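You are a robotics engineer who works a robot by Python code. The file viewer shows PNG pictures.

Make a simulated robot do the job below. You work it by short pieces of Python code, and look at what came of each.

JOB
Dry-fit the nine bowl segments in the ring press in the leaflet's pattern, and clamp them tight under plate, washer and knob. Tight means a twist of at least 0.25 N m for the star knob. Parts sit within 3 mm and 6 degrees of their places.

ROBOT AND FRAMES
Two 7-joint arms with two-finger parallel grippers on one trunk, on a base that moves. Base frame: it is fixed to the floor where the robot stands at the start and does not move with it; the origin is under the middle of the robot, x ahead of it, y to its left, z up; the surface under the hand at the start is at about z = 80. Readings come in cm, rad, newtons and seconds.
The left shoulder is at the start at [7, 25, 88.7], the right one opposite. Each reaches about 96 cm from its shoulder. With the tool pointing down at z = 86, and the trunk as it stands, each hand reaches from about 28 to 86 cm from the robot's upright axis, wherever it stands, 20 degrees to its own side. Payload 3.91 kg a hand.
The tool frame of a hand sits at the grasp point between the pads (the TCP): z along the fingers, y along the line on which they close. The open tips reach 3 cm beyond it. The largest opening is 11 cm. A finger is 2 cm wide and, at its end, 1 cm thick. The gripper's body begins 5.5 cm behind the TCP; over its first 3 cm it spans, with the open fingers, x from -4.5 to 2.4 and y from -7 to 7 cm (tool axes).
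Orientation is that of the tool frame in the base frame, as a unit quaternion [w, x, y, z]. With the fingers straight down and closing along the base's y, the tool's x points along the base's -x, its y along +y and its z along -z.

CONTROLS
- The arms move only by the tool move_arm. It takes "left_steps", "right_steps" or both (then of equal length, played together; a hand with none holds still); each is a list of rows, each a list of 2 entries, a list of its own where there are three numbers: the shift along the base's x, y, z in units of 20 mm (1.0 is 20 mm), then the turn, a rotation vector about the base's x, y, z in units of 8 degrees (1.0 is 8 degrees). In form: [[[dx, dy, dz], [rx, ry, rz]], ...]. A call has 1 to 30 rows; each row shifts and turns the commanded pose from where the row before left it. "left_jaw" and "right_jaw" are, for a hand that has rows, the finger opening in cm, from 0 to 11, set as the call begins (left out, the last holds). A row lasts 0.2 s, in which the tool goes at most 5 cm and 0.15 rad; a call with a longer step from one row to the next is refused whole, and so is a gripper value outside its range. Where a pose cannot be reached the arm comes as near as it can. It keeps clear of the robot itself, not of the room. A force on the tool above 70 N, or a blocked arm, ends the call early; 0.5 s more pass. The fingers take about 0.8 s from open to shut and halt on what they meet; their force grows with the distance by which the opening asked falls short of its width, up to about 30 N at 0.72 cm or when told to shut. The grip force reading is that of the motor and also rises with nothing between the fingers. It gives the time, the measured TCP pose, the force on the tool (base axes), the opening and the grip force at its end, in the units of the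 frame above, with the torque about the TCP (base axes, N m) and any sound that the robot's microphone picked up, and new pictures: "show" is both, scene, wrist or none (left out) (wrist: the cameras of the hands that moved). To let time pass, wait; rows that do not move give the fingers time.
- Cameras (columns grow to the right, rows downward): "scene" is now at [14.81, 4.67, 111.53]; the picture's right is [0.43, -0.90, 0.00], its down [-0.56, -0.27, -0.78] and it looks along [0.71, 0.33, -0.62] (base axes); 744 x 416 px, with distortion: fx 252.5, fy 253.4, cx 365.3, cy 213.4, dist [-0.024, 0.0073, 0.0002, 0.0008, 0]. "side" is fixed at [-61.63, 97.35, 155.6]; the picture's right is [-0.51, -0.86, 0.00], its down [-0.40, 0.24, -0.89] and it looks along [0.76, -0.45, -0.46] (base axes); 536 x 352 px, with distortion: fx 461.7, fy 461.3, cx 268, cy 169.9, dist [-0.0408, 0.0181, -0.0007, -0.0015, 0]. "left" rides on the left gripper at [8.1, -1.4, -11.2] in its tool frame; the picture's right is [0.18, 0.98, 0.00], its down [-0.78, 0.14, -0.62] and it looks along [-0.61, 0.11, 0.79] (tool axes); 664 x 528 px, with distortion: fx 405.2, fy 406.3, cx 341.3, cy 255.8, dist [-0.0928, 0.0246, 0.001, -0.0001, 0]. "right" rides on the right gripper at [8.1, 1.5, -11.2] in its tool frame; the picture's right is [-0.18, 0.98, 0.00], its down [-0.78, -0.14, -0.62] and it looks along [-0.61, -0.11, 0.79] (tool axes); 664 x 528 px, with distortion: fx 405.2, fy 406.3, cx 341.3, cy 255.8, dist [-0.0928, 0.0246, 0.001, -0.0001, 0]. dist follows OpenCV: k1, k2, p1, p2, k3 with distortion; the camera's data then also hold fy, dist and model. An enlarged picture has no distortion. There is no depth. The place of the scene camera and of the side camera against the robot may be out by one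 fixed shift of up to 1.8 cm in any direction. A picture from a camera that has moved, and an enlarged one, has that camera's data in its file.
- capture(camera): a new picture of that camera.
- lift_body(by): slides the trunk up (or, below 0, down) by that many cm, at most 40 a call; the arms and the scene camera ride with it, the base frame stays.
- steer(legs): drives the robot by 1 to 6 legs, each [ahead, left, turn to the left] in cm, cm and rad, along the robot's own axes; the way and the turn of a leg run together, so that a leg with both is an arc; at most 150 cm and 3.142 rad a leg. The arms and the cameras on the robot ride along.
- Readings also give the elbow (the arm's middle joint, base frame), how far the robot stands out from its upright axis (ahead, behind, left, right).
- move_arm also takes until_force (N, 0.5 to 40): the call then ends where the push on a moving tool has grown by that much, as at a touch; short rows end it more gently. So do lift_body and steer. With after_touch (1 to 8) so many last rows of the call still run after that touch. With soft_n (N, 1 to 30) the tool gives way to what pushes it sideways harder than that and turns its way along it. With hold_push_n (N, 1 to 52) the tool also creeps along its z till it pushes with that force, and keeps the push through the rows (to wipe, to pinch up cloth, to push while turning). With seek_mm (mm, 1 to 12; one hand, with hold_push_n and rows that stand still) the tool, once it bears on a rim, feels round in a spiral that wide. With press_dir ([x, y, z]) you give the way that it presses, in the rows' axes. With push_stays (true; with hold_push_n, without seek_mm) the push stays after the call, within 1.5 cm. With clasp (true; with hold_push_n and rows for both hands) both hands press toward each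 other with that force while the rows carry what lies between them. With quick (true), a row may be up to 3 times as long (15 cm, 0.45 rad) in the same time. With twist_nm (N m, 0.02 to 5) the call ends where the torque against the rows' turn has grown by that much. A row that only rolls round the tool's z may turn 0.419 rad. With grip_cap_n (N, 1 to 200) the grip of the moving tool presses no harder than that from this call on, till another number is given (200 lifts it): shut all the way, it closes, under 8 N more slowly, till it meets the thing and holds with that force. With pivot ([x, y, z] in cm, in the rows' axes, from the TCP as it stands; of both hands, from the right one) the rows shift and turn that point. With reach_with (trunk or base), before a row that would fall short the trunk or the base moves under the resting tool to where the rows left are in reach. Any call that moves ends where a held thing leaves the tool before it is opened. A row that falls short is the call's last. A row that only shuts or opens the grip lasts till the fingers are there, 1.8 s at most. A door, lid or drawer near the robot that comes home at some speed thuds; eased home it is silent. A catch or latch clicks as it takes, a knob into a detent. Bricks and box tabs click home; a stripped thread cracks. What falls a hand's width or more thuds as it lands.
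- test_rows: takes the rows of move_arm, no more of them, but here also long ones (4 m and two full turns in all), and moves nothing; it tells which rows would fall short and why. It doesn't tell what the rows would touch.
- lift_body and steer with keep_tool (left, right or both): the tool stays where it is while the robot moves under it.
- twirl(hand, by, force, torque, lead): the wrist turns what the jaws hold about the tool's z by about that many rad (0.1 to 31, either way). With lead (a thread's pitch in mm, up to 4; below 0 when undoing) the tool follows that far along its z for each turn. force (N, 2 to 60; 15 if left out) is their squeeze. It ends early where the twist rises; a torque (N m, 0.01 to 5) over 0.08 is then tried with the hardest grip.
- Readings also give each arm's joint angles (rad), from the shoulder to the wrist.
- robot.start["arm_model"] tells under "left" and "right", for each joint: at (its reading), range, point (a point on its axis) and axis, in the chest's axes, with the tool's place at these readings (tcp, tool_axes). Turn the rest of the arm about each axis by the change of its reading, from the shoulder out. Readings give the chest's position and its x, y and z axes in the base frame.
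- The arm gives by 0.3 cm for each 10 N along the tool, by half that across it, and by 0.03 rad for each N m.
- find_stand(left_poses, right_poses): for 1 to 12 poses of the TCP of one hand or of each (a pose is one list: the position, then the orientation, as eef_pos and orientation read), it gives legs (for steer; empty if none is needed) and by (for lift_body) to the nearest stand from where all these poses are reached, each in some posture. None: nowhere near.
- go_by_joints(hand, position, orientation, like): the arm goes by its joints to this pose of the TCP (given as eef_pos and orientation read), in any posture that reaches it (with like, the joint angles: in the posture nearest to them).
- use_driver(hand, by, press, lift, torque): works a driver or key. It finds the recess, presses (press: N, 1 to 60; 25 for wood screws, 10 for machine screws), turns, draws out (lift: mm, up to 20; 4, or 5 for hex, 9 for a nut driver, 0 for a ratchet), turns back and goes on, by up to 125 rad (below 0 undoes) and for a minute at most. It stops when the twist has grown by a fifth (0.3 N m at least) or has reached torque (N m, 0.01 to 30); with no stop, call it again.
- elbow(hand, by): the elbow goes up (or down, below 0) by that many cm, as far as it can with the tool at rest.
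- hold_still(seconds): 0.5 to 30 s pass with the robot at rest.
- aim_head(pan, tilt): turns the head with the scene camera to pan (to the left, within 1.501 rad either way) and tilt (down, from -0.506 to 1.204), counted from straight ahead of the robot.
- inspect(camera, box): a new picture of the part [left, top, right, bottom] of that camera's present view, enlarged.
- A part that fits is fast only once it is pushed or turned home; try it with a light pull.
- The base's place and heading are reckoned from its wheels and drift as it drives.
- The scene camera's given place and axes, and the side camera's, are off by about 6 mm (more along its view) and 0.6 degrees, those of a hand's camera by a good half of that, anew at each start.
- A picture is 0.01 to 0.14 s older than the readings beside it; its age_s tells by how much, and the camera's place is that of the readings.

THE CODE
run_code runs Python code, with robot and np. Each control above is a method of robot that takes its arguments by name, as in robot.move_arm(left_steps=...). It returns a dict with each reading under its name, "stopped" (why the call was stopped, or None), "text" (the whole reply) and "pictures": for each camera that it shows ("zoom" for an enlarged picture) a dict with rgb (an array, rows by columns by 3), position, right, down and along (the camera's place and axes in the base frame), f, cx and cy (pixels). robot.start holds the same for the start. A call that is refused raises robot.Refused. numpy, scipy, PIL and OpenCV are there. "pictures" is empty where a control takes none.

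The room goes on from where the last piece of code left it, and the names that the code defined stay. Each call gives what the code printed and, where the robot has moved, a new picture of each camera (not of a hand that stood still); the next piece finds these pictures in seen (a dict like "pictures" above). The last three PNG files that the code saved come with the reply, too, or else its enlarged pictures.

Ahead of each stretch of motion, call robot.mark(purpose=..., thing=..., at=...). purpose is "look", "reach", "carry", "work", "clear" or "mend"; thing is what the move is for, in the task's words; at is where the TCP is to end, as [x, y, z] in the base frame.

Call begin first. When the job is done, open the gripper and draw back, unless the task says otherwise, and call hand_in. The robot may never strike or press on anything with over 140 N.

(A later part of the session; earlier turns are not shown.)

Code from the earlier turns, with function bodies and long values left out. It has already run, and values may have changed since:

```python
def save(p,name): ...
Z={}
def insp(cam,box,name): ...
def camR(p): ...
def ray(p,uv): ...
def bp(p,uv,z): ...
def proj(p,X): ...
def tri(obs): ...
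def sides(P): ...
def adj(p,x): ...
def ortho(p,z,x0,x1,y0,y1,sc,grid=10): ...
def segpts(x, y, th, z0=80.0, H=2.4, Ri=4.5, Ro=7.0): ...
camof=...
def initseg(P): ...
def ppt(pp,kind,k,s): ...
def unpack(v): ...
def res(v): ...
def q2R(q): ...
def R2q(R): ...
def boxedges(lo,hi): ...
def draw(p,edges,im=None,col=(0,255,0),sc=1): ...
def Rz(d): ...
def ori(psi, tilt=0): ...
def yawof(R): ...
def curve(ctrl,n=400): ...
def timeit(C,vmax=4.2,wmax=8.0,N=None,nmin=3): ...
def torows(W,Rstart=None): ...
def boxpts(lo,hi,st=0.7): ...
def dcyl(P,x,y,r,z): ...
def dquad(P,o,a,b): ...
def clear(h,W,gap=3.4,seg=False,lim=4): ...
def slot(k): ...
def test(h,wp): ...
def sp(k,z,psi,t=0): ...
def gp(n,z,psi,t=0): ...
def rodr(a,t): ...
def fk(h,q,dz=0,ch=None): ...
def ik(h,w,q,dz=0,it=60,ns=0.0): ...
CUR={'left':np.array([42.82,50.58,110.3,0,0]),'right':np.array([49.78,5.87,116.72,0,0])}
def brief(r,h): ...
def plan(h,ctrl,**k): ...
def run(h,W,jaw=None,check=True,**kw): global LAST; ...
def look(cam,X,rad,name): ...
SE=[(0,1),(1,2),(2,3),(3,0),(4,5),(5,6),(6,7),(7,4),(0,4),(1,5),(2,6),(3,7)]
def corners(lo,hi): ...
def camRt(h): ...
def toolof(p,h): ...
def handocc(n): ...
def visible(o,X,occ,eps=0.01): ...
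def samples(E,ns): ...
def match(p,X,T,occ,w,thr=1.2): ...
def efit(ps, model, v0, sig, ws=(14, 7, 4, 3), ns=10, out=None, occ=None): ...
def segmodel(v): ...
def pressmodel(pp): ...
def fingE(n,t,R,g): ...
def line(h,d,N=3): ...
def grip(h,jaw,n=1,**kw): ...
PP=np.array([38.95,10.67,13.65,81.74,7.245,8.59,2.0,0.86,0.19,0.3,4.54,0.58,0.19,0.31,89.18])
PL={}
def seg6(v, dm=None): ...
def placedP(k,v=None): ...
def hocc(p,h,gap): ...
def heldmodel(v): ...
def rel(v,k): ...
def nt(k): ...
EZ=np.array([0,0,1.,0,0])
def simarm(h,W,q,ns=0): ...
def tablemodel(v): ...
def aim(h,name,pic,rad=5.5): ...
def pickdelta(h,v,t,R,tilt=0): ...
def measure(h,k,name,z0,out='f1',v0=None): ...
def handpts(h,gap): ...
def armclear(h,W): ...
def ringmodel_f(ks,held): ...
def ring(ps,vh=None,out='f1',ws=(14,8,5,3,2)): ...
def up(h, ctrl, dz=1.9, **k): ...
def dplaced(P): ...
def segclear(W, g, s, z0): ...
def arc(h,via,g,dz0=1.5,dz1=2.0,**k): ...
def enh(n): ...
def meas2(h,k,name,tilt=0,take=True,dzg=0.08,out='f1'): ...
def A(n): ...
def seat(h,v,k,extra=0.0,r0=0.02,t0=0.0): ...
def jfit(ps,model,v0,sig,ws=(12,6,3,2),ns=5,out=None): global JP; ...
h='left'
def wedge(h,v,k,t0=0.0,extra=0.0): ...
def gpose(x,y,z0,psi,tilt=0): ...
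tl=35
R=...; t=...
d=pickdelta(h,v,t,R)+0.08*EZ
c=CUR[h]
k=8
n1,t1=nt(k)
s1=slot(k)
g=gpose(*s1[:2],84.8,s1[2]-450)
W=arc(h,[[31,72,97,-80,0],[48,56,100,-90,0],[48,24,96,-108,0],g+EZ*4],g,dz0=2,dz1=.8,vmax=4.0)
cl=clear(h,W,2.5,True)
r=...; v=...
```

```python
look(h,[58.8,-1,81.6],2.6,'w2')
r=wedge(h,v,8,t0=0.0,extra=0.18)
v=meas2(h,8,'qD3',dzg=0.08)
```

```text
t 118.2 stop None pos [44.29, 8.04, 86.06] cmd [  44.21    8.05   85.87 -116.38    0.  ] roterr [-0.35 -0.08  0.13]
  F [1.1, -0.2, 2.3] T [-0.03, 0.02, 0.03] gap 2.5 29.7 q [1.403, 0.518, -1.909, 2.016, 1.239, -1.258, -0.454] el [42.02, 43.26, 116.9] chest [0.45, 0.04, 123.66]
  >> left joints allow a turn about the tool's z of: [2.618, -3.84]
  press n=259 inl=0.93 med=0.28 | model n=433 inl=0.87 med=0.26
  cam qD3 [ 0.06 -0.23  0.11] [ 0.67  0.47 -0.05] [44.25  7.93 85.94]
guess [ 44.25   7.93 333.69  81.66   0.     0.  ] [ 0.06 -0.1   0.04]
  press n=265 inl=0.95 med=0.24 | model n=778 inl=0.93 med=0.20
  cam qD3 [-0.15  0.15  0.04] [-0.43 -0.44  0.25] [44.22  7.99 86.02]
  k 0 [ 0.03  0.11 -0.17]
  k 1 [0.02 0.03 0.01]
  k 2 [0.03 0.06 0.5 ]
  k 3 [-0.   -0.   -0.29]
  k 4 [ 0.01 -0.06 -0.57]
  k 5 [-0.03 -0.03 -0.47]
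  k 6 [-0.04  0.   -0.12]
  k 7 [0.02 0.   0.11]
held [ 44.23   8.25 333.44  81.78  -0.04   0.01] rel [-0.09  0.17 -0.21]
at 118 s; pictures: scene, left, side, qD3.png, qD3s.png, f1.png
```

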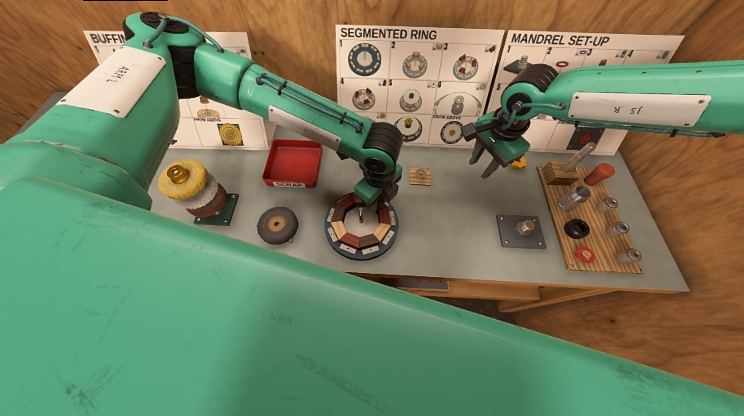

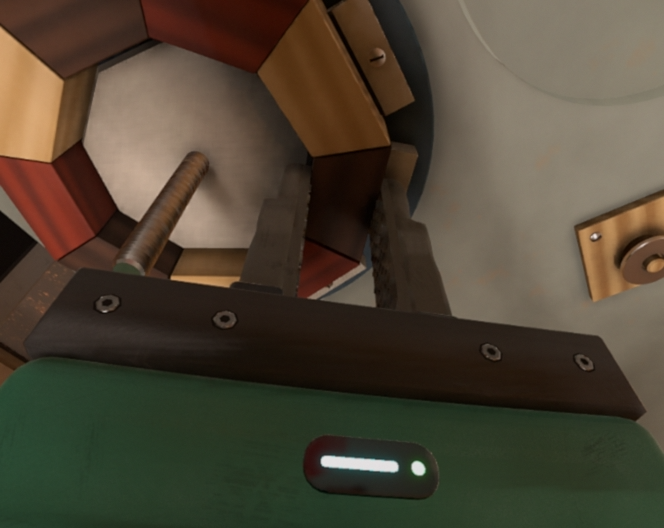

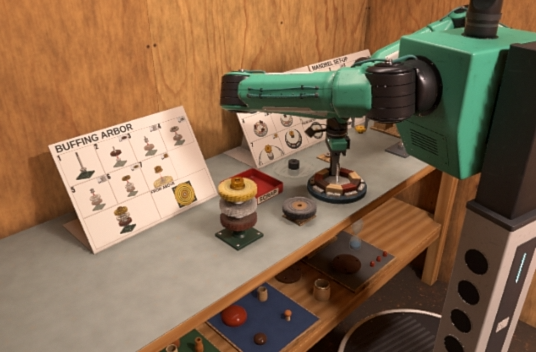

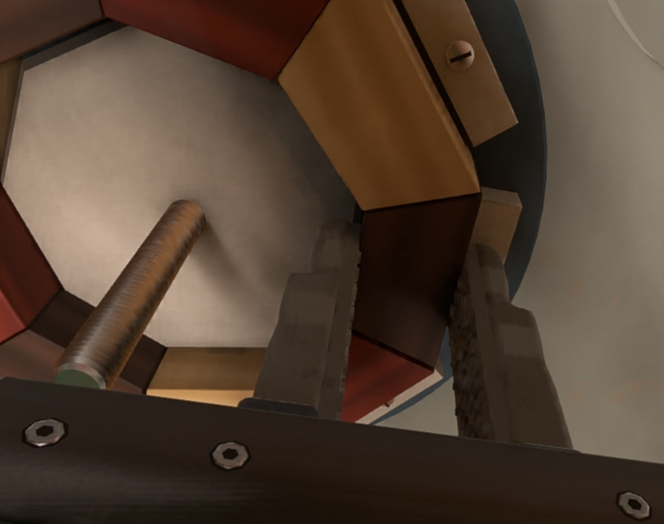

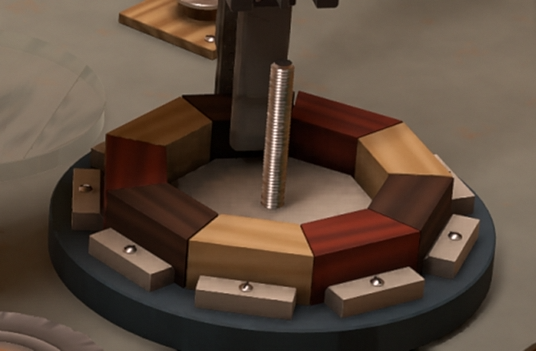

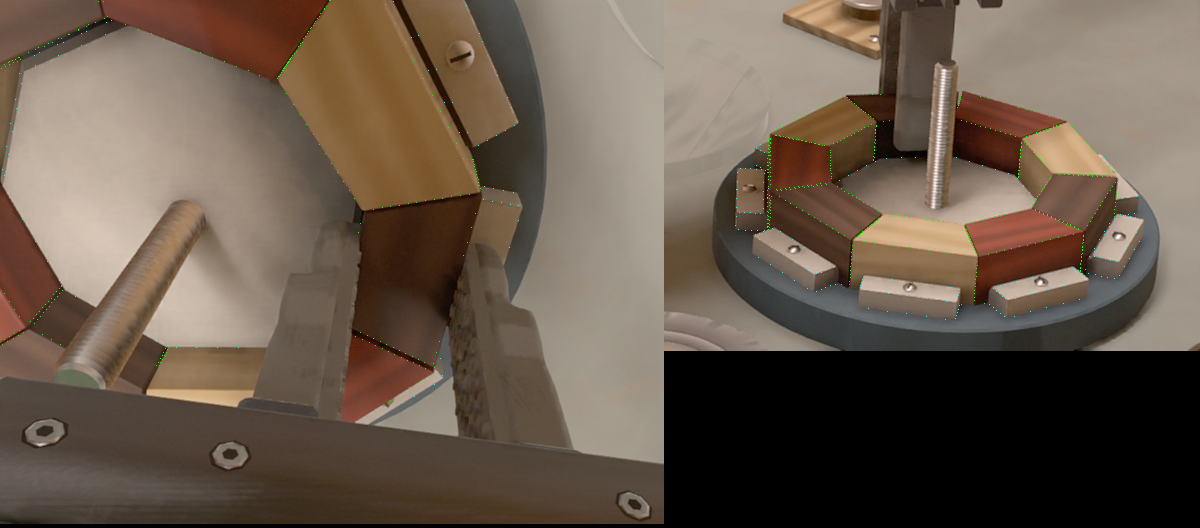

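```python
r=run(h,line(h,-0.15*t1+0.05*n1,2),until_force=8)
v=meas2(h,8,'qD3b',dzg=0.08)
PL[8]=v[:3].copy()
print(bp(A('r_plate'),[(327,319),(387,312),(268,325),(330,258),(318,378),(347,318),(307,321)],83.2))
```

```text
t 118.9 stop None pos [44.34, 7.88, 86.02] cmd [  44.19    7.89   85.87 -116.38    0.  ] roterr [-0.35 -0.08  0.13]
  F [0.2, 1.1, 5.0] T [0.05, 0.07, -0.03] gap 2.5 29.7 q [1.403, 0.515, -1.908, 2.014, 1.239, -1.26, -0.452] el [41.99, 43.15, 117.1] chest [0.43, 0.05, 123.66]
  >> left joints allow a turn about the tool's z of: [2.618, -3.84]
  press n=257 inl=0.95 med=0.24 | model n=458 inl=0.92 med=0.25
  cam qD3b [-0.06 -0.06  0.02] [ 0.25 -0.01  0.14] [44.18  7.87 86.02]
guess [ 44.18   7.87 333.93  81.74   0.     0.  ] [ 0.03 -0.18  0.28]
  press n=266 inl=0.95 med=0.25 | model n=791 inl=0.91 med=0.24
  cam qD3b [ 0.01  0.03 -0.03] [-0.12  0.05 -0.01] [44.19  7.88 86.01]
  k 0 [ 0.04  0.12 -0.24]
  k 1 [ 0.04  0.03 -0.1 ]
  k 2 [0.02 0.06 0.57]
  k 3 [-0.   -0.   -0.14]
  k 4 [ 0.01 -0.06 -0.51]
  k 5 [-0.03 -0.04 -0.54]
  k 6 [-0.04 -0.   -0.02]
  k 7 [ 0.02 -0.   -0.02]
held [ 44.19   8.04 333.1   81.77  -0.15   0.06] rel [-0.03 -0.03 -0.55]
[[57.48 15.13 83.2 ]
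 [57.6  17.11 83.2 ]
 [57.33 13.18 83.2 ]
 [55.52 15.29 83.2 ]
 [59.44 14.76 83.2 ]
 [57.56 15.79 83.2 ]
 [57.43 14.47 83.2 ]]
at 119 s; pictures: scene, side, qD3b.png, qD3bs.png, f1.png
```

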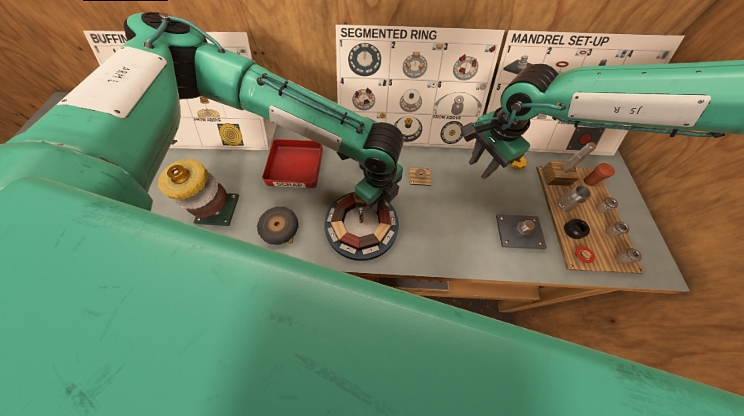

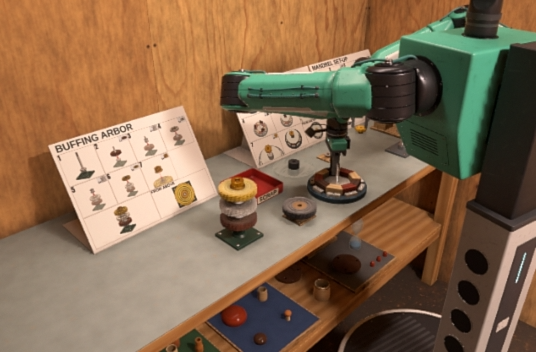

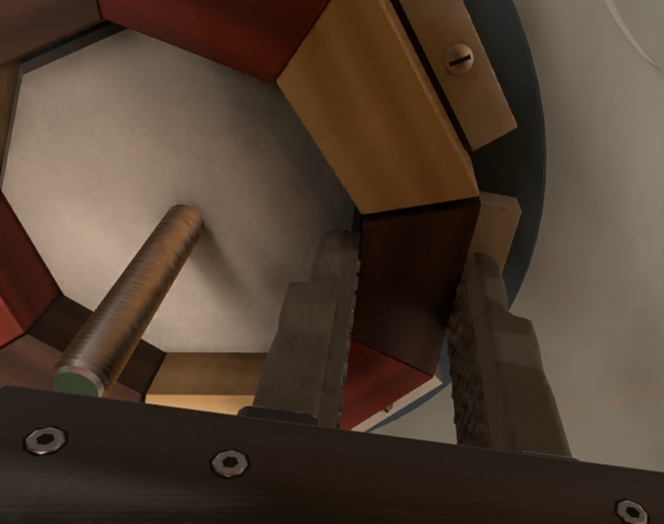

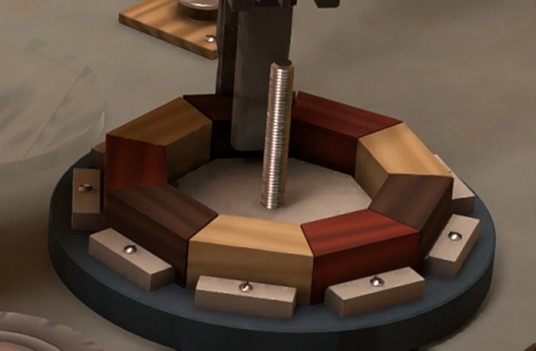

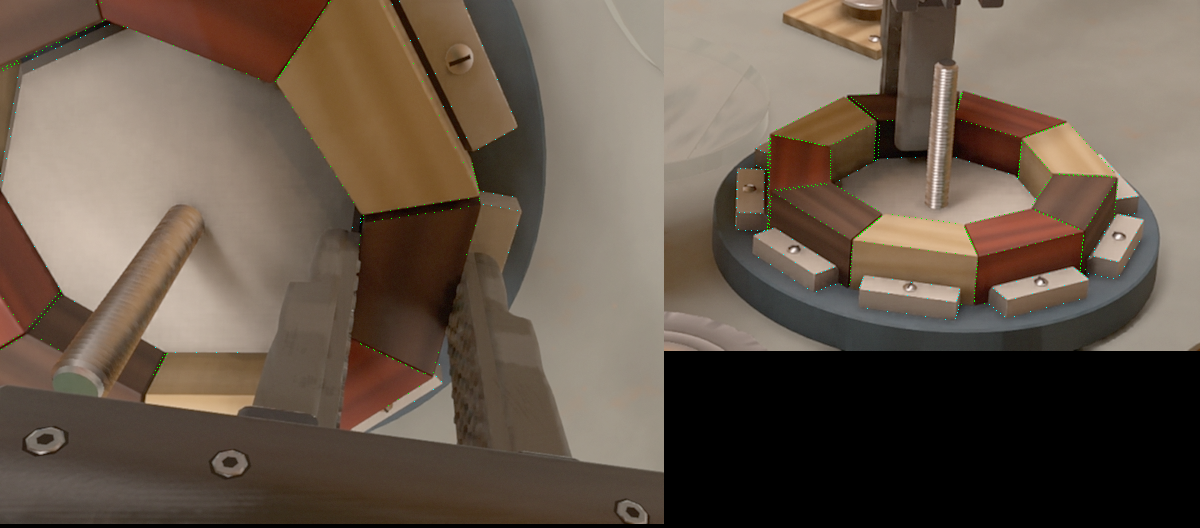

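```python
robot.mark(purpose='clear',thing='dark bowl segment',at=(CUR[h]+EZ*4)[:3].tolist())
r=grip(h,5.2);c=CUR[h]
g=np.array([57.45,15.15,87.8,-116.4,0])
W=arc(h,[c+EZ*5,g+EZ*3],g,dz0=2.4,dz1=0.5,vmax=3.6);cl=clear(h,W,5.2);print(cl,clear(h,g-3.5*EZ,5.2))
robot.mark(purpose='reach',thing='plate',at=[57.45,15.15,84.3])
if armclear(h,W)>11: r=run(h,W)
look(h,[57.45,15.15,82.3],4.5,'hP');look('side',[57.45,15.15,83],5.5,'hPs');look('side',[*PP[:2],83.5],7.5,'ring9');look('scene',[*PP[:2],83.5],9.5,'ring9c');save(Z['hP'],'hP_.png')
```

```text
t 119.9 stop None pos [44.32, 7.69, 86.18] cmd [  44.19    7.89   85.87 -116.38    0.  ] roterr [-0.32  0.07  0.13]
  F [-0.8, -0.7, 0.4] T [-0.02, -0.01, -0.01] gap 5.19 0.0 q [1.403, 0.513, -1.906, 2.014, 1.241, -1.26, -0.45] el [42.11, 43.04, 117.05] chest [0.47, 0.03, 123.65]
  >> left joints allow a turn about the tool's z of: [2.618, -3.84]
{('fing', 'rod'): (1.3, 0), ('body', 'rod'): (2.2, 0), ('fing', 'hub'): (1.6, 8)} {('fing', 'hub'): (0.6, 0)}
  arm end [ 1.46  0.6  -1.86  1.7   1.43 -1.24 -0.9 ] [ 41.  46. 119.] min rod 17.6 jmargin [1.48 0.92 0.66 0.48 1.43 0.72 2.11]
t 122.0 stop None pos [57.72, 15.08, 87.87] cmd [  57.45   15.15   87.8  -116.4     0.  ] roterr [-0.32  0.07  0.16]
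  F [0.4, -0.7, -0.4] T [0.03, -0.01, -0.04] gap 5.19 0.1 q [1.454, 0.604, -1.845, 1.705, 1.419, -1.243, -0.89] el [40.63, 46.23, 119.04] chest [0.5, 0.05, 123.67]
  >> left joints allow a turn about the tool's z of: [2.094, -4.014]
at 122 s; pictures: scene, left, side, ring9.png, ring9c.png, hP_.png
```

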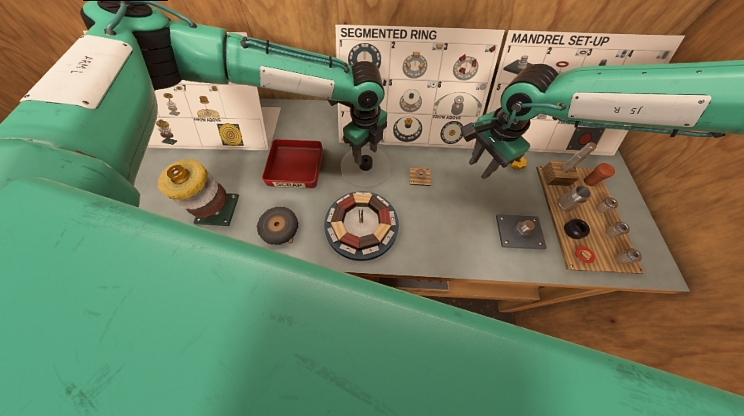

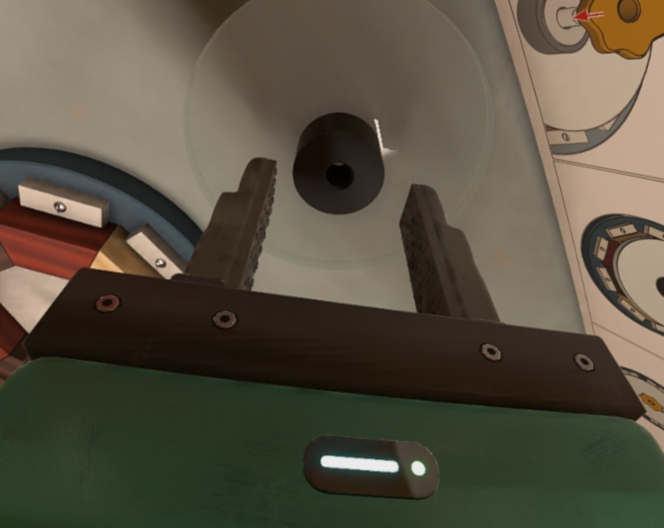

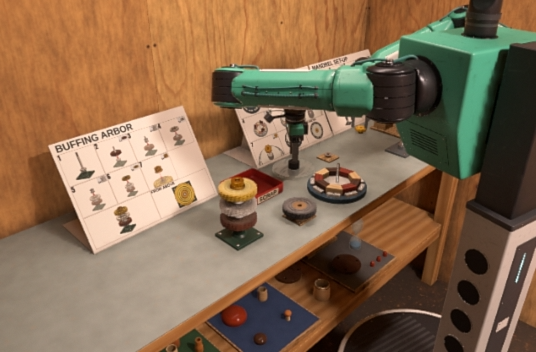

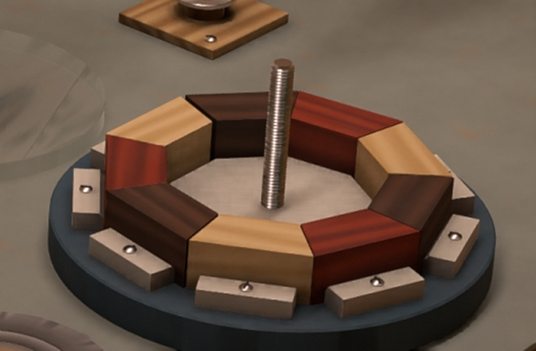

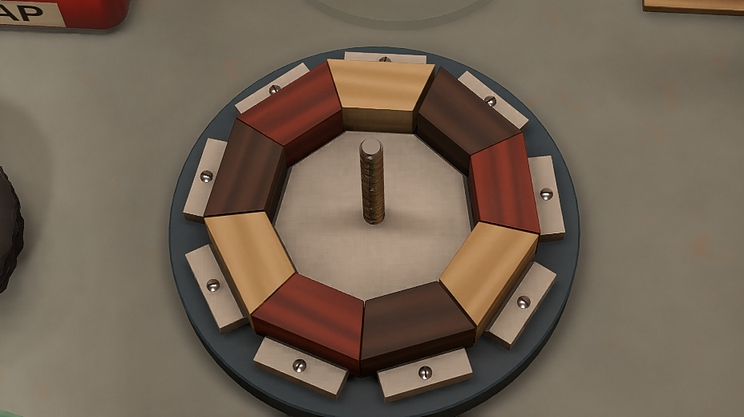

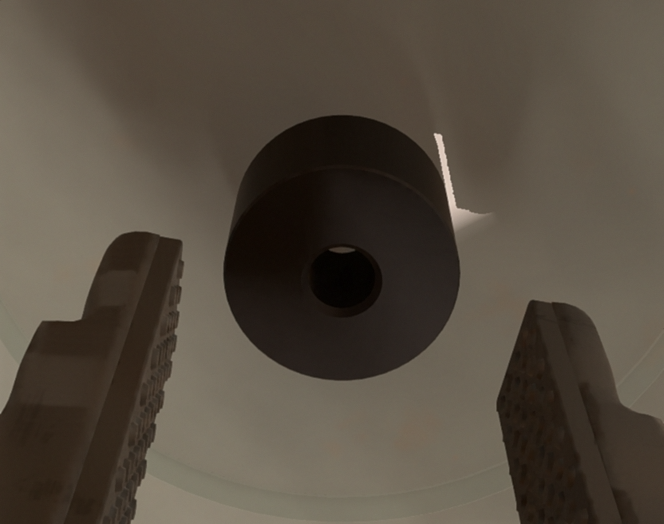

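```python
def circ(x,y,z,r,n=40):
    a=np.arange(n+1)*2*np.pi/n;r=r/np.cos(np.pi/n*.6);return np.c_[x+r*np.cos(a),y+r*np.sin(a),np.full(n+1,z)]
def cE(*a,**k):
    P=circ(*a,**k);return list(zip(P[:-1],P[1:]))
def cyl(x,y,z0,z1,r): return np.vstack([circ(x,y,z0,r,24)[:-1],circ(x,y,z1,r,24)[:-1]])
def hubmodel(v):
    x,y,zt,R_,H,rc=v
    return cE(x,y,zt-.03,R_)+cE(x,y,zt-H,R_)+cE(x,y,zt,rc,n=16),[cyl(x,y,zt-H,zt-.03,R_-.03)]
enh('hP');enh('hPs')
v=efit(['hP'],hubmodel,[57.45,15.15,83.2,2,2.4,.68],[1,1,1,.001,.3,.05],ws=(18,10,5,3),ns=2,out='f1')
t,R=toolof(A('hP'),h);print(t,v[:3]-t)
efit(['r_plate','plate','hPs'],hubmodel,[57.45,15.15,83.2,2,2.4,.68],[1,1,1,.2,.3,.05],ws=(8,5,3),ns=2,out='f2')
print(bp(A('r_plate'),[(100,300),(532,250),(340,50),(290,494)],80.4))
print(bp(A('pR2'),[(556,381),(609,378),(586,385)],89.1))
```

```text
fit n=141 inl=0.97 med=0.12 [57.53 15.14 83.22  2.    2.34  0.69]
[57.64 15.12 87.81] [-0.11  0.03 -4.59]
  fit n=433 inl=0.94 med=0.45 [57.48 15.12 83.26  1.99  2.4   0.68]
[[56.4   7.78 80.4 ]
 [57.37 22.63 80.4 ]
 [50.09 16.3  80.4 ]
 [64.96 13.99 80.4 ]]
[[38.49 10.84 89.1 ]
 [39.41 10.64 89.1 ]
 [39.01 10.6  89.1 ]]
at 122 s; pictures: f1.png, f2.png
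```

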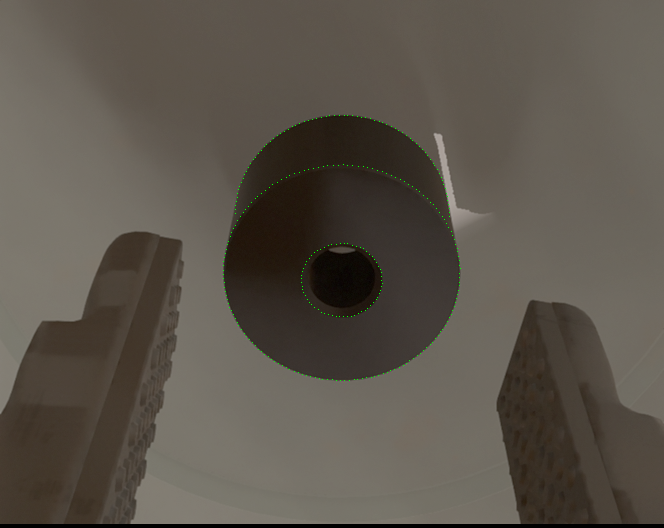

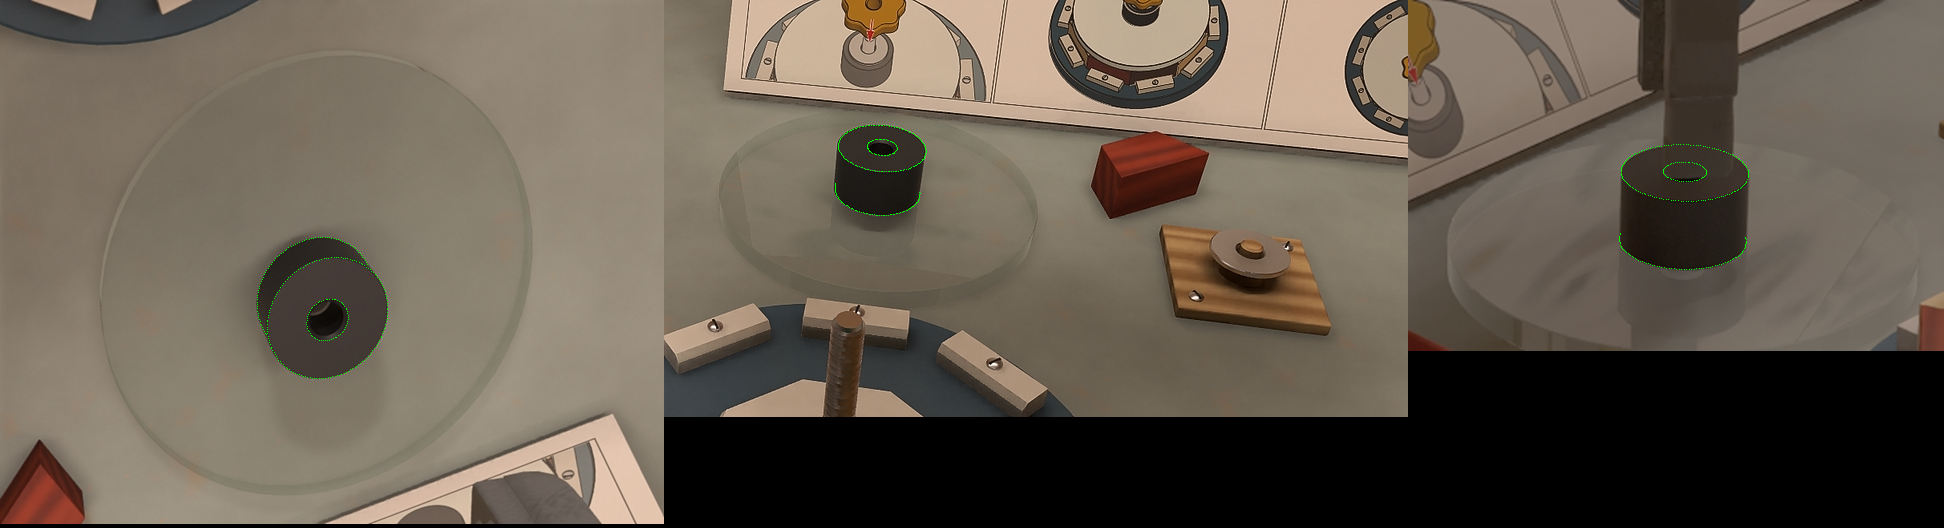

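```python
CUR[h][:3]=[57.62,15.12,87.85]
d=v[:3]-t+[0,0,1.1];r=run(h,line(h,d,4));r=grip(h,0)
c=CUR[h];g=np.array([PP[0],PP[1],94.15,c[3],0])
W=arc(h,[c+EZ*12.3,[48,13,96.5,c[3],0],g+EZ*2],g,dz0=4,dz1=0.6,vmax=3.4);print(np.c_[np.hypot(*(W[:,:2]-PP[:2]).T),W[:,2]-4.4])
robot.mark(purpose='carry',thing='plate',at=[PP[0],PP[1],88.45])
if r[h+'_finger_gap']>3.6:
    r=run(h,W)
    look(h,[*PP[:2],90],5.5,'pP');look('side',[*PP[:2],86.5],8,'pPs');look('side',[*PP[:2],90.5],3.8,'pPs2')
```

```text
t 123.1 stop None pos [57.48, 15.18, 84.35] cmd [  57.51   15.15   84.36 -116.4     0.  ] roterr [-0.32  0.07  0.16]
  F [0.2, -0.4, 1.0] T [0.0, -0.02, -0.03] gap 5.19 0.1 q [1.412, 0.586, -1.88, 1.669, 1.386, -1.189, -0.89] el [40.51, 45.41, 117.76] chest [0.5, 0.05, 123.64]
  >> left joints allow a turn about the tool's z of: [2.094, -4.014]
t 124.1 stop None pos [57.47, 15.21, 84.31] cmd [  57.51   15.15   84.36 -116.4     0.  ] roterr [-0.35 -0.08  0.16]
  F [0.0, -0.6, 1.0] T [0.19, -0.05, 0.0] gap 3.91 29.9 q [1.41, 0.586, -1.878, 1.667, 1.384, -1.187, -0.89] el [40.88, 45.37, 117.43] chest [0.49, 0.07, 123.64]
  >> left joints allow a turn about the tool's z of: [2.094, -4.014]
[[19.09 79.96]
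 [19.09 80.96]
 [19.09 83.2 ]
 [18.98 86.32]
 [18.28 89.34]
 [16.34 91.7 ]
 [13.3  92.17]
 [10.19 92.1 ]
 [ 7.07 92.01]
 [ 3.96 91.89]
 [ 1.24 91.47]
 [ 0.   90.43]
 [ 0.   89.75]]
t 126.9 stop None pos [39.09, 10.73, 94.08] cmd [  38.95   10.67   94.15 -116.4     0.  ] roterr [-0.32  0.07  0.16]
  F [0.1, -0.9, -1.7] T [-0.04, 0.0, 0.03] gap 3.91 30.1 q [1.518, 0.627, -1.852, 2.274, 1.328, -1.358, -0.349] el [40.37, 46.85, 121.34] chest [0.48, 0.06, 123.62]
  >> left joints allow a turn about the tool's z of: [2.618, -3.491]
at 127 s; pictures: scene, left, side, pP.png, pPs.png, pPs2.png
```

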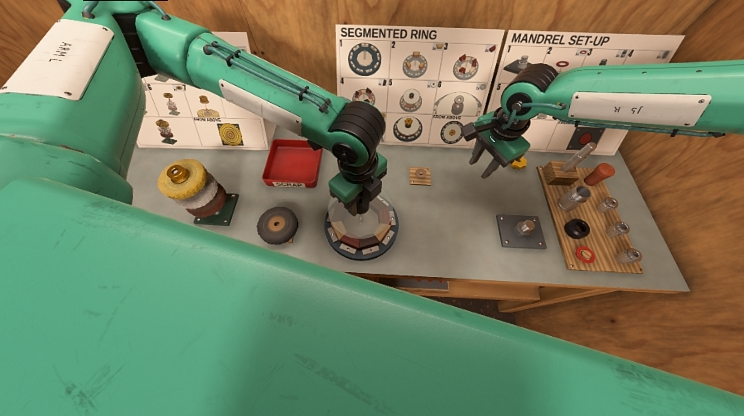

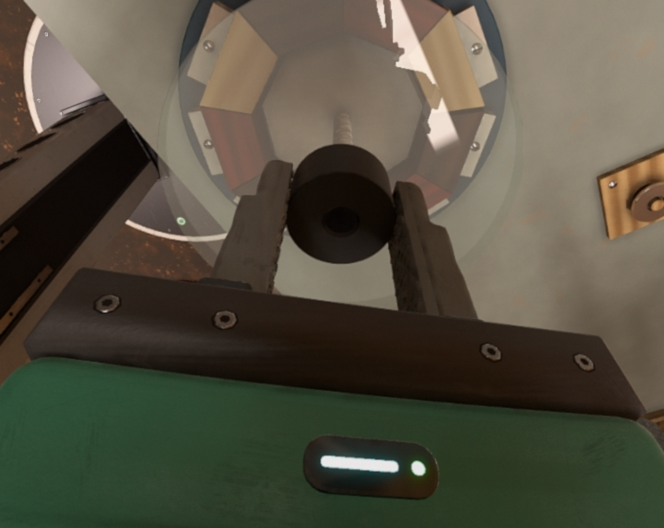

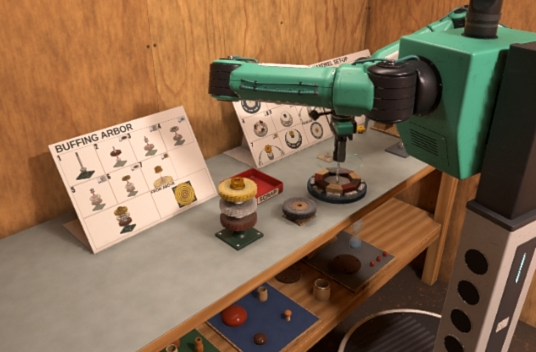

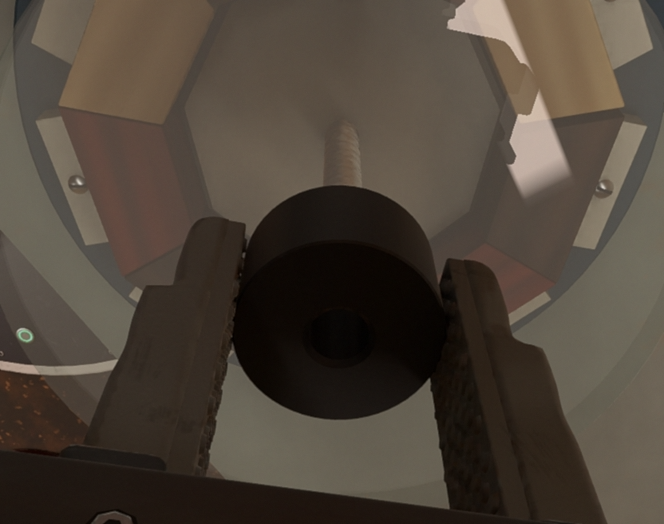

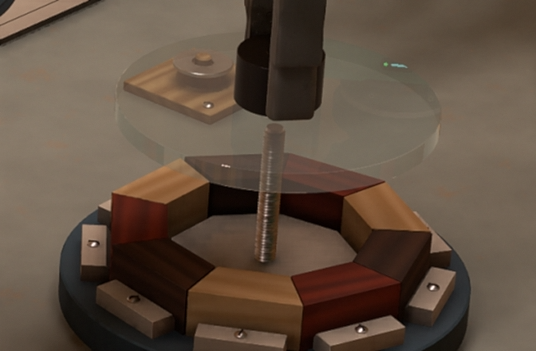

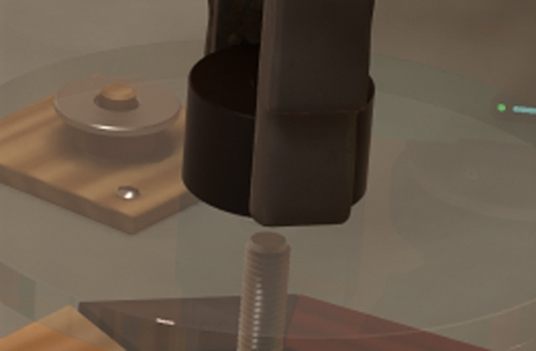

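```python
def sil(p,x,y,z0,z1,r):
    d=np.array([x,y])-np.array(p['position'][:2]);L=np.linalg.norm(d);d/=L;n=np.array([-d[1],d[0]]);E=[]
    for s in(-1,1):
        q=np.array([x,y])-d*r*r/L+s*n*r*np.sqrt(1-(r/L)**2);E.append((np.r_[q,z0],np.r_[q,z1]))
    return E
def ringE():
    E=[];O=[]
    for kk in PL: P=placedP(kk);E+=[(P[a],P[b]) for a,b in SE[:4]];O.append(P)
    return E,O
def stack(*L):
    S=[samples(E,n) for E,n in L];return (np.vstack([s[0] for s in S]),np.vstack([s[1] for s in S]))
RE,RO=ringE()
def m(v):
    E,O=hubmodel([*v,2,2.36,.69]);return stack((E,2),(RE,5),(sil(A('pPs'),v[0],v[1],v[2]-2.3,v[2]-.1,2),12)),O+RO
enh('pP');enh('pPs')
v=jfit(['pP','pPs'],m,[*PP[:2],93.0],[.4,.4,.4],ws=(14,8,5,3,2),out='f1');print(v,v[:2]-PP[:2])
for p,uv in zip(JP,[[(324,170),(360,170)],[(262,140),(284,140)]]):
    dd=ray(p,np.mean(uv,0))[0][:2];dd/=np.linalg.norm(dd);print('rod off line',(PP[:2]-p['position'][:2])@[-dd[1],dd[0]],dd)
```

```text
press n=262 inl=0.95 med=0.22 | model n=421 inl=0.89 med=0.24
  cam pP [-0.11  0.03  0.03] [0.05 0.05 0.1 ] [38.9  10.69 94.05]
[38.88 10.67 93.03] [-0.07  0.  ]
rod off line -0.011679650375410942 [-0.27 -0.96]
rod off line -0.019556209232763265 [ 0.76 -0.65]
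at 127 s; pictures: f1.png
```

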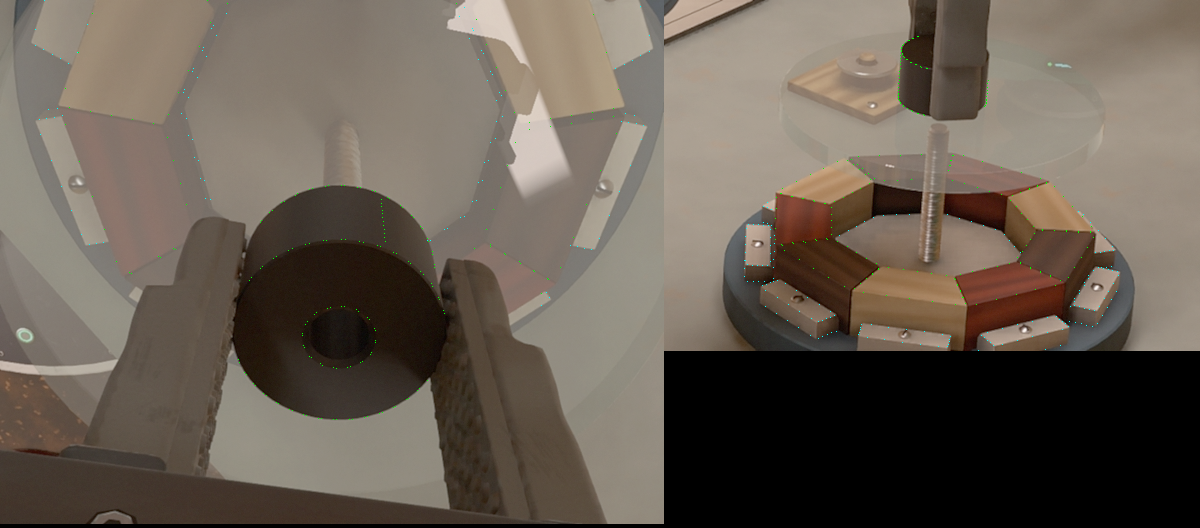

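```python
c=CUR[h];dxy=np.r_[PP[:2]-v[:2],0,0,0]
W=np.array([c]+[c+dxy-EZ*z for z in (0.3,0.65,1.0,1.5,2,2.5,3,3.5,4,4.5,5,5.35,5.6,5.8)])
r=run(h,W,until_force=8)
look(h,[*PP[:2],86],6,'qP');look('side',[*PP[:2],85],7.5,'qPs')
enh('qP');enh('qPs')
v=jfit(['qP','qPs'],m,[*PP[:2],r[h+'_eef_pos'][2]-1.05],[.4,.4,.4],ws=(14,8,5,3,2),out='f1');print(v,v[:2]-PP[:2])
```

```text
t 129.9 stop None pos [39.08, 10.62, 88.61] cmd [  39.02   10.67   88.35 -116.4     0.  ] roterr [-0.35 -0.08  0.16]
  F [0.0, 0.9, 2.6] T [-0.02, -0.05, -0.01] gap 3.91 29.8 q [1.429, 0.606, -1.925, 2.211, 1.201, -1.297, -0.351] el [40.59, 46.27, 118.4] chest [0.44, 0.06, 123.68]
  >> left joints allow a turn about the tool's z of: [2.793, -3.665]
  press n=248 inl=0.96 med=0.26 | model n=391 inl=0.84 med=0.32
  cam qP [-0.16 -0.06  0.02] [-0.02  0.03  0.21] [38.93 10.7  88.48]
[38.9  10.69 87.46] [-0.05  0.02]
at 130 s; pictures: scene, left, side, qP.png, qPs.png, f1.png
```

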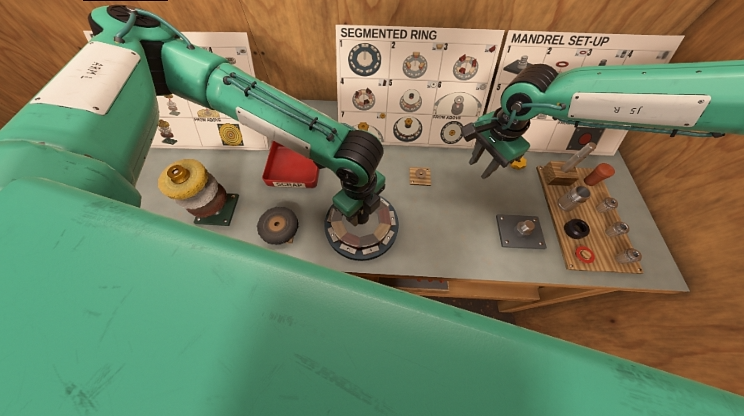

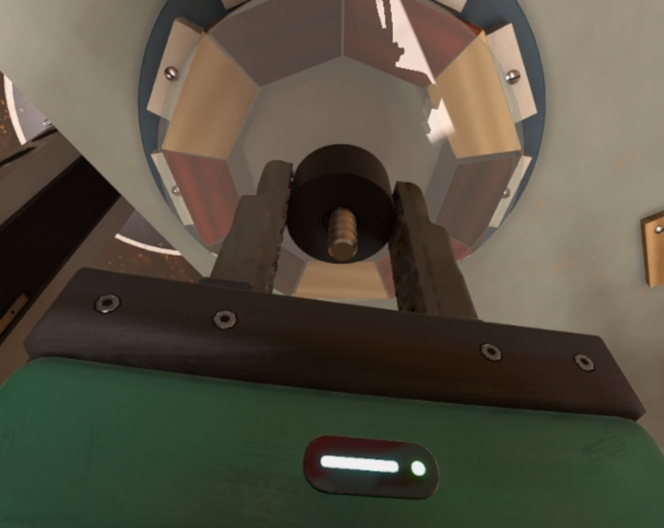

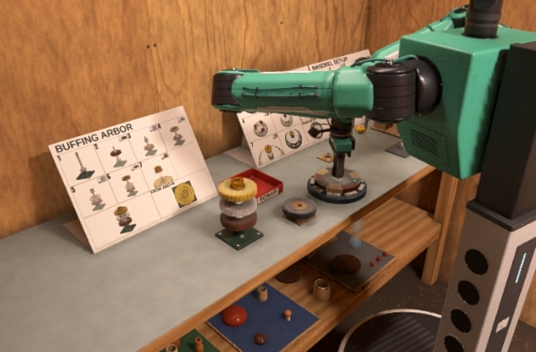

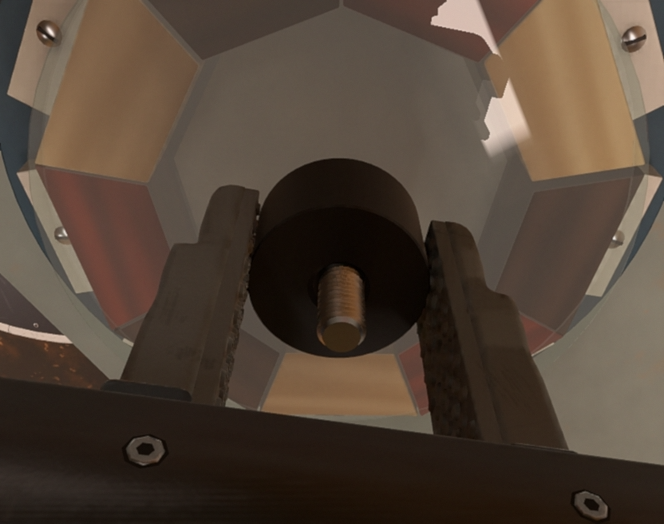

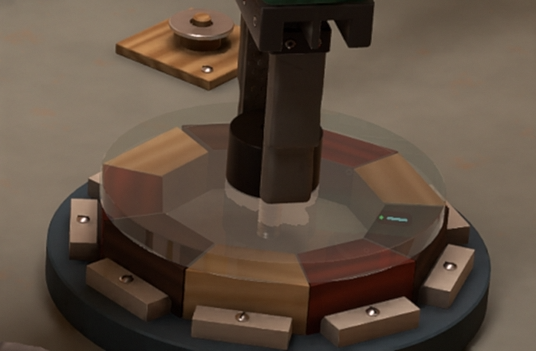

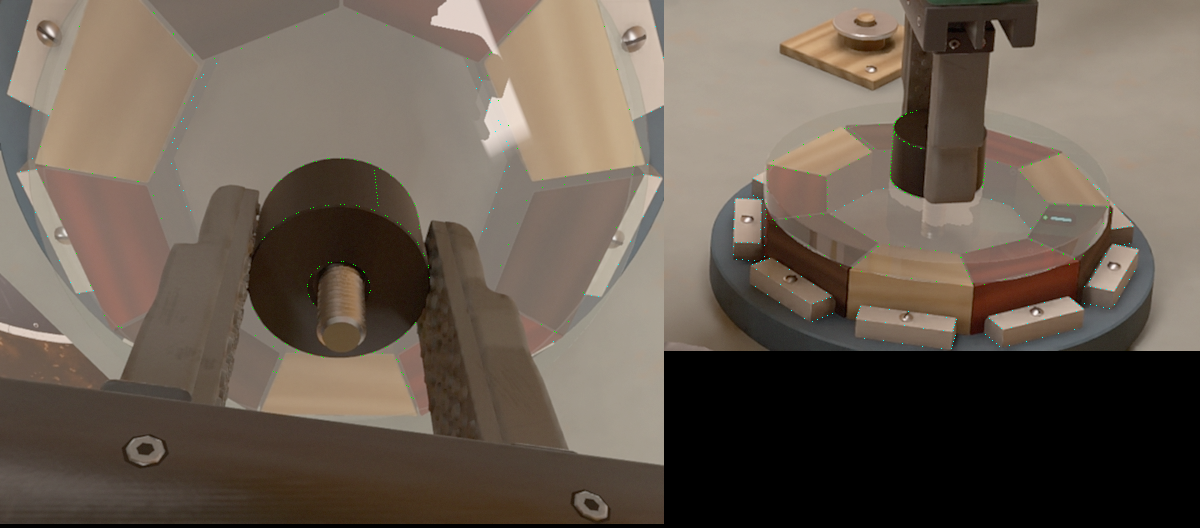

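```python
HUB=v.copy()
park=np.array([46,34,102,-112,-20.])
robot.mark(purpose='clear',thing='plate',at=park[:3].tolist())
r=grip(h,6.5);c=CUR[h]
W=up(h,[c+EZ*10,park],dz=5,vmax=4);print(clear(h,W,6.5))
if armclear(h,W)>11: r=run(h,W)
def washmodel(v):
    x,y,zt,R_,T,ri=v
    return cE(x,y,zt-.02,R_)+cE(x,y,zt-T,R_)+cE(x,y,zt,ri,n=16),[cyl(x,y,zt-T,zt-.02,R_-.03)]
def wm(v):
    E,O=washmodel(v);return E,O+[cyl(58.81,-1.0,81,81.95,.46)]
efit(['r_washer','s_washer'],wm,[58.8,-1,81.6,1.6,.25,.58],[.3,.3,.3,.2,.1,.1],ws=(10,5,3),ns=2,out='f2') if camof.update(s_washer='scene') is None else 0
h='right';g=np.array([58.8,-1.0,86.3,-75,0]);CUR[h][:3]=[58.05,-14.2,92.87]
W=plan(h,[g+EZ*5+[0,-1,0,3,0],g],vmax=3.6);print(clear(h,W,4.4))
robot.mark(purpose='reach',thing='washer',at=[58.8,-1,84.15])
r=run(h,W,jaw=4.4)
look(h,[58.8,-1,81.6],3.5,'hW');look('side',[58.8,-1,82.5],4,'hWs');
```

```text
t 130.9 stop None pos [39.09, 10.57, 88.64] cmd [  39.02   10.67   88.35 -116.4     0.  ] roterr [-0.32  0.07  0.16]
  F [0.6, 0.7, 0.2] T [0.01, 0.01, 0.0] gap 6.53 0.0 q [1.429, 0.606, -1.925, 2.211, 1.203, -1.297, -0.351] el [40.59, 46.27, 118.4] chest [0.45, 0.05, 123.68]
  >> left joints allow a turn about the tool's z of: [2.793, -3.665]
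{('fing', 'rod'): (2.7, 2)}
  arm end [ 1.62  1.3  -1.73  2.03  1.87 -1.35 -1.28] [ 20.  63. 124.] min rod 19.3 jmargin [1.35 1.01 0.65 0.23 0.99 0.65 1.72]
t 134.2 stop None pos [45.95, 34.09, 101.95] cmd [  46.   34.  102. -112.  -20.] roterr [ 0.16 -0.04 -0.11]
  F [-0.4, -0.3, -0.5] T [-0.01, 0.01, 0.02] gap 6.53 0.0 q [1.569, 1.311, -1.682, 2.04, 1.85, -1.358, -1.278] el [19.31, 63.04, 123.89] chest [0.42, 0.18, 124.17]
  >> left joints allow a turn about the tool's z of: [1.745, -4.189]
  fit n=309 inl=0.84 med=0.52 [58.84 -1.03 81.59  1.57  0.27  0.61]
{}
t 136.2 stop None pos [58.85, -0.95, 86.4] cmd [ 58.8  -1.   86.3 -75.    0. ] roterr [ 0.04 -0.32 -0.21]
  F [-0.2, -0.1, -0.1] T [0.04, 0.02, 0.0] gap 4.4 0.1 q [1.557, 0.215, -2.049, 1.48, -1.545, 1.086, -0.565] el [46.4, -31.63, 122.54] chest [0.42, 0.22, 124.09]
  >> right joints allow a turn about the tool's z of: [3.491, -2.443]
at 136 s; pictures: scene, right, left, side, f2.png, hW.png, hWs.png
```

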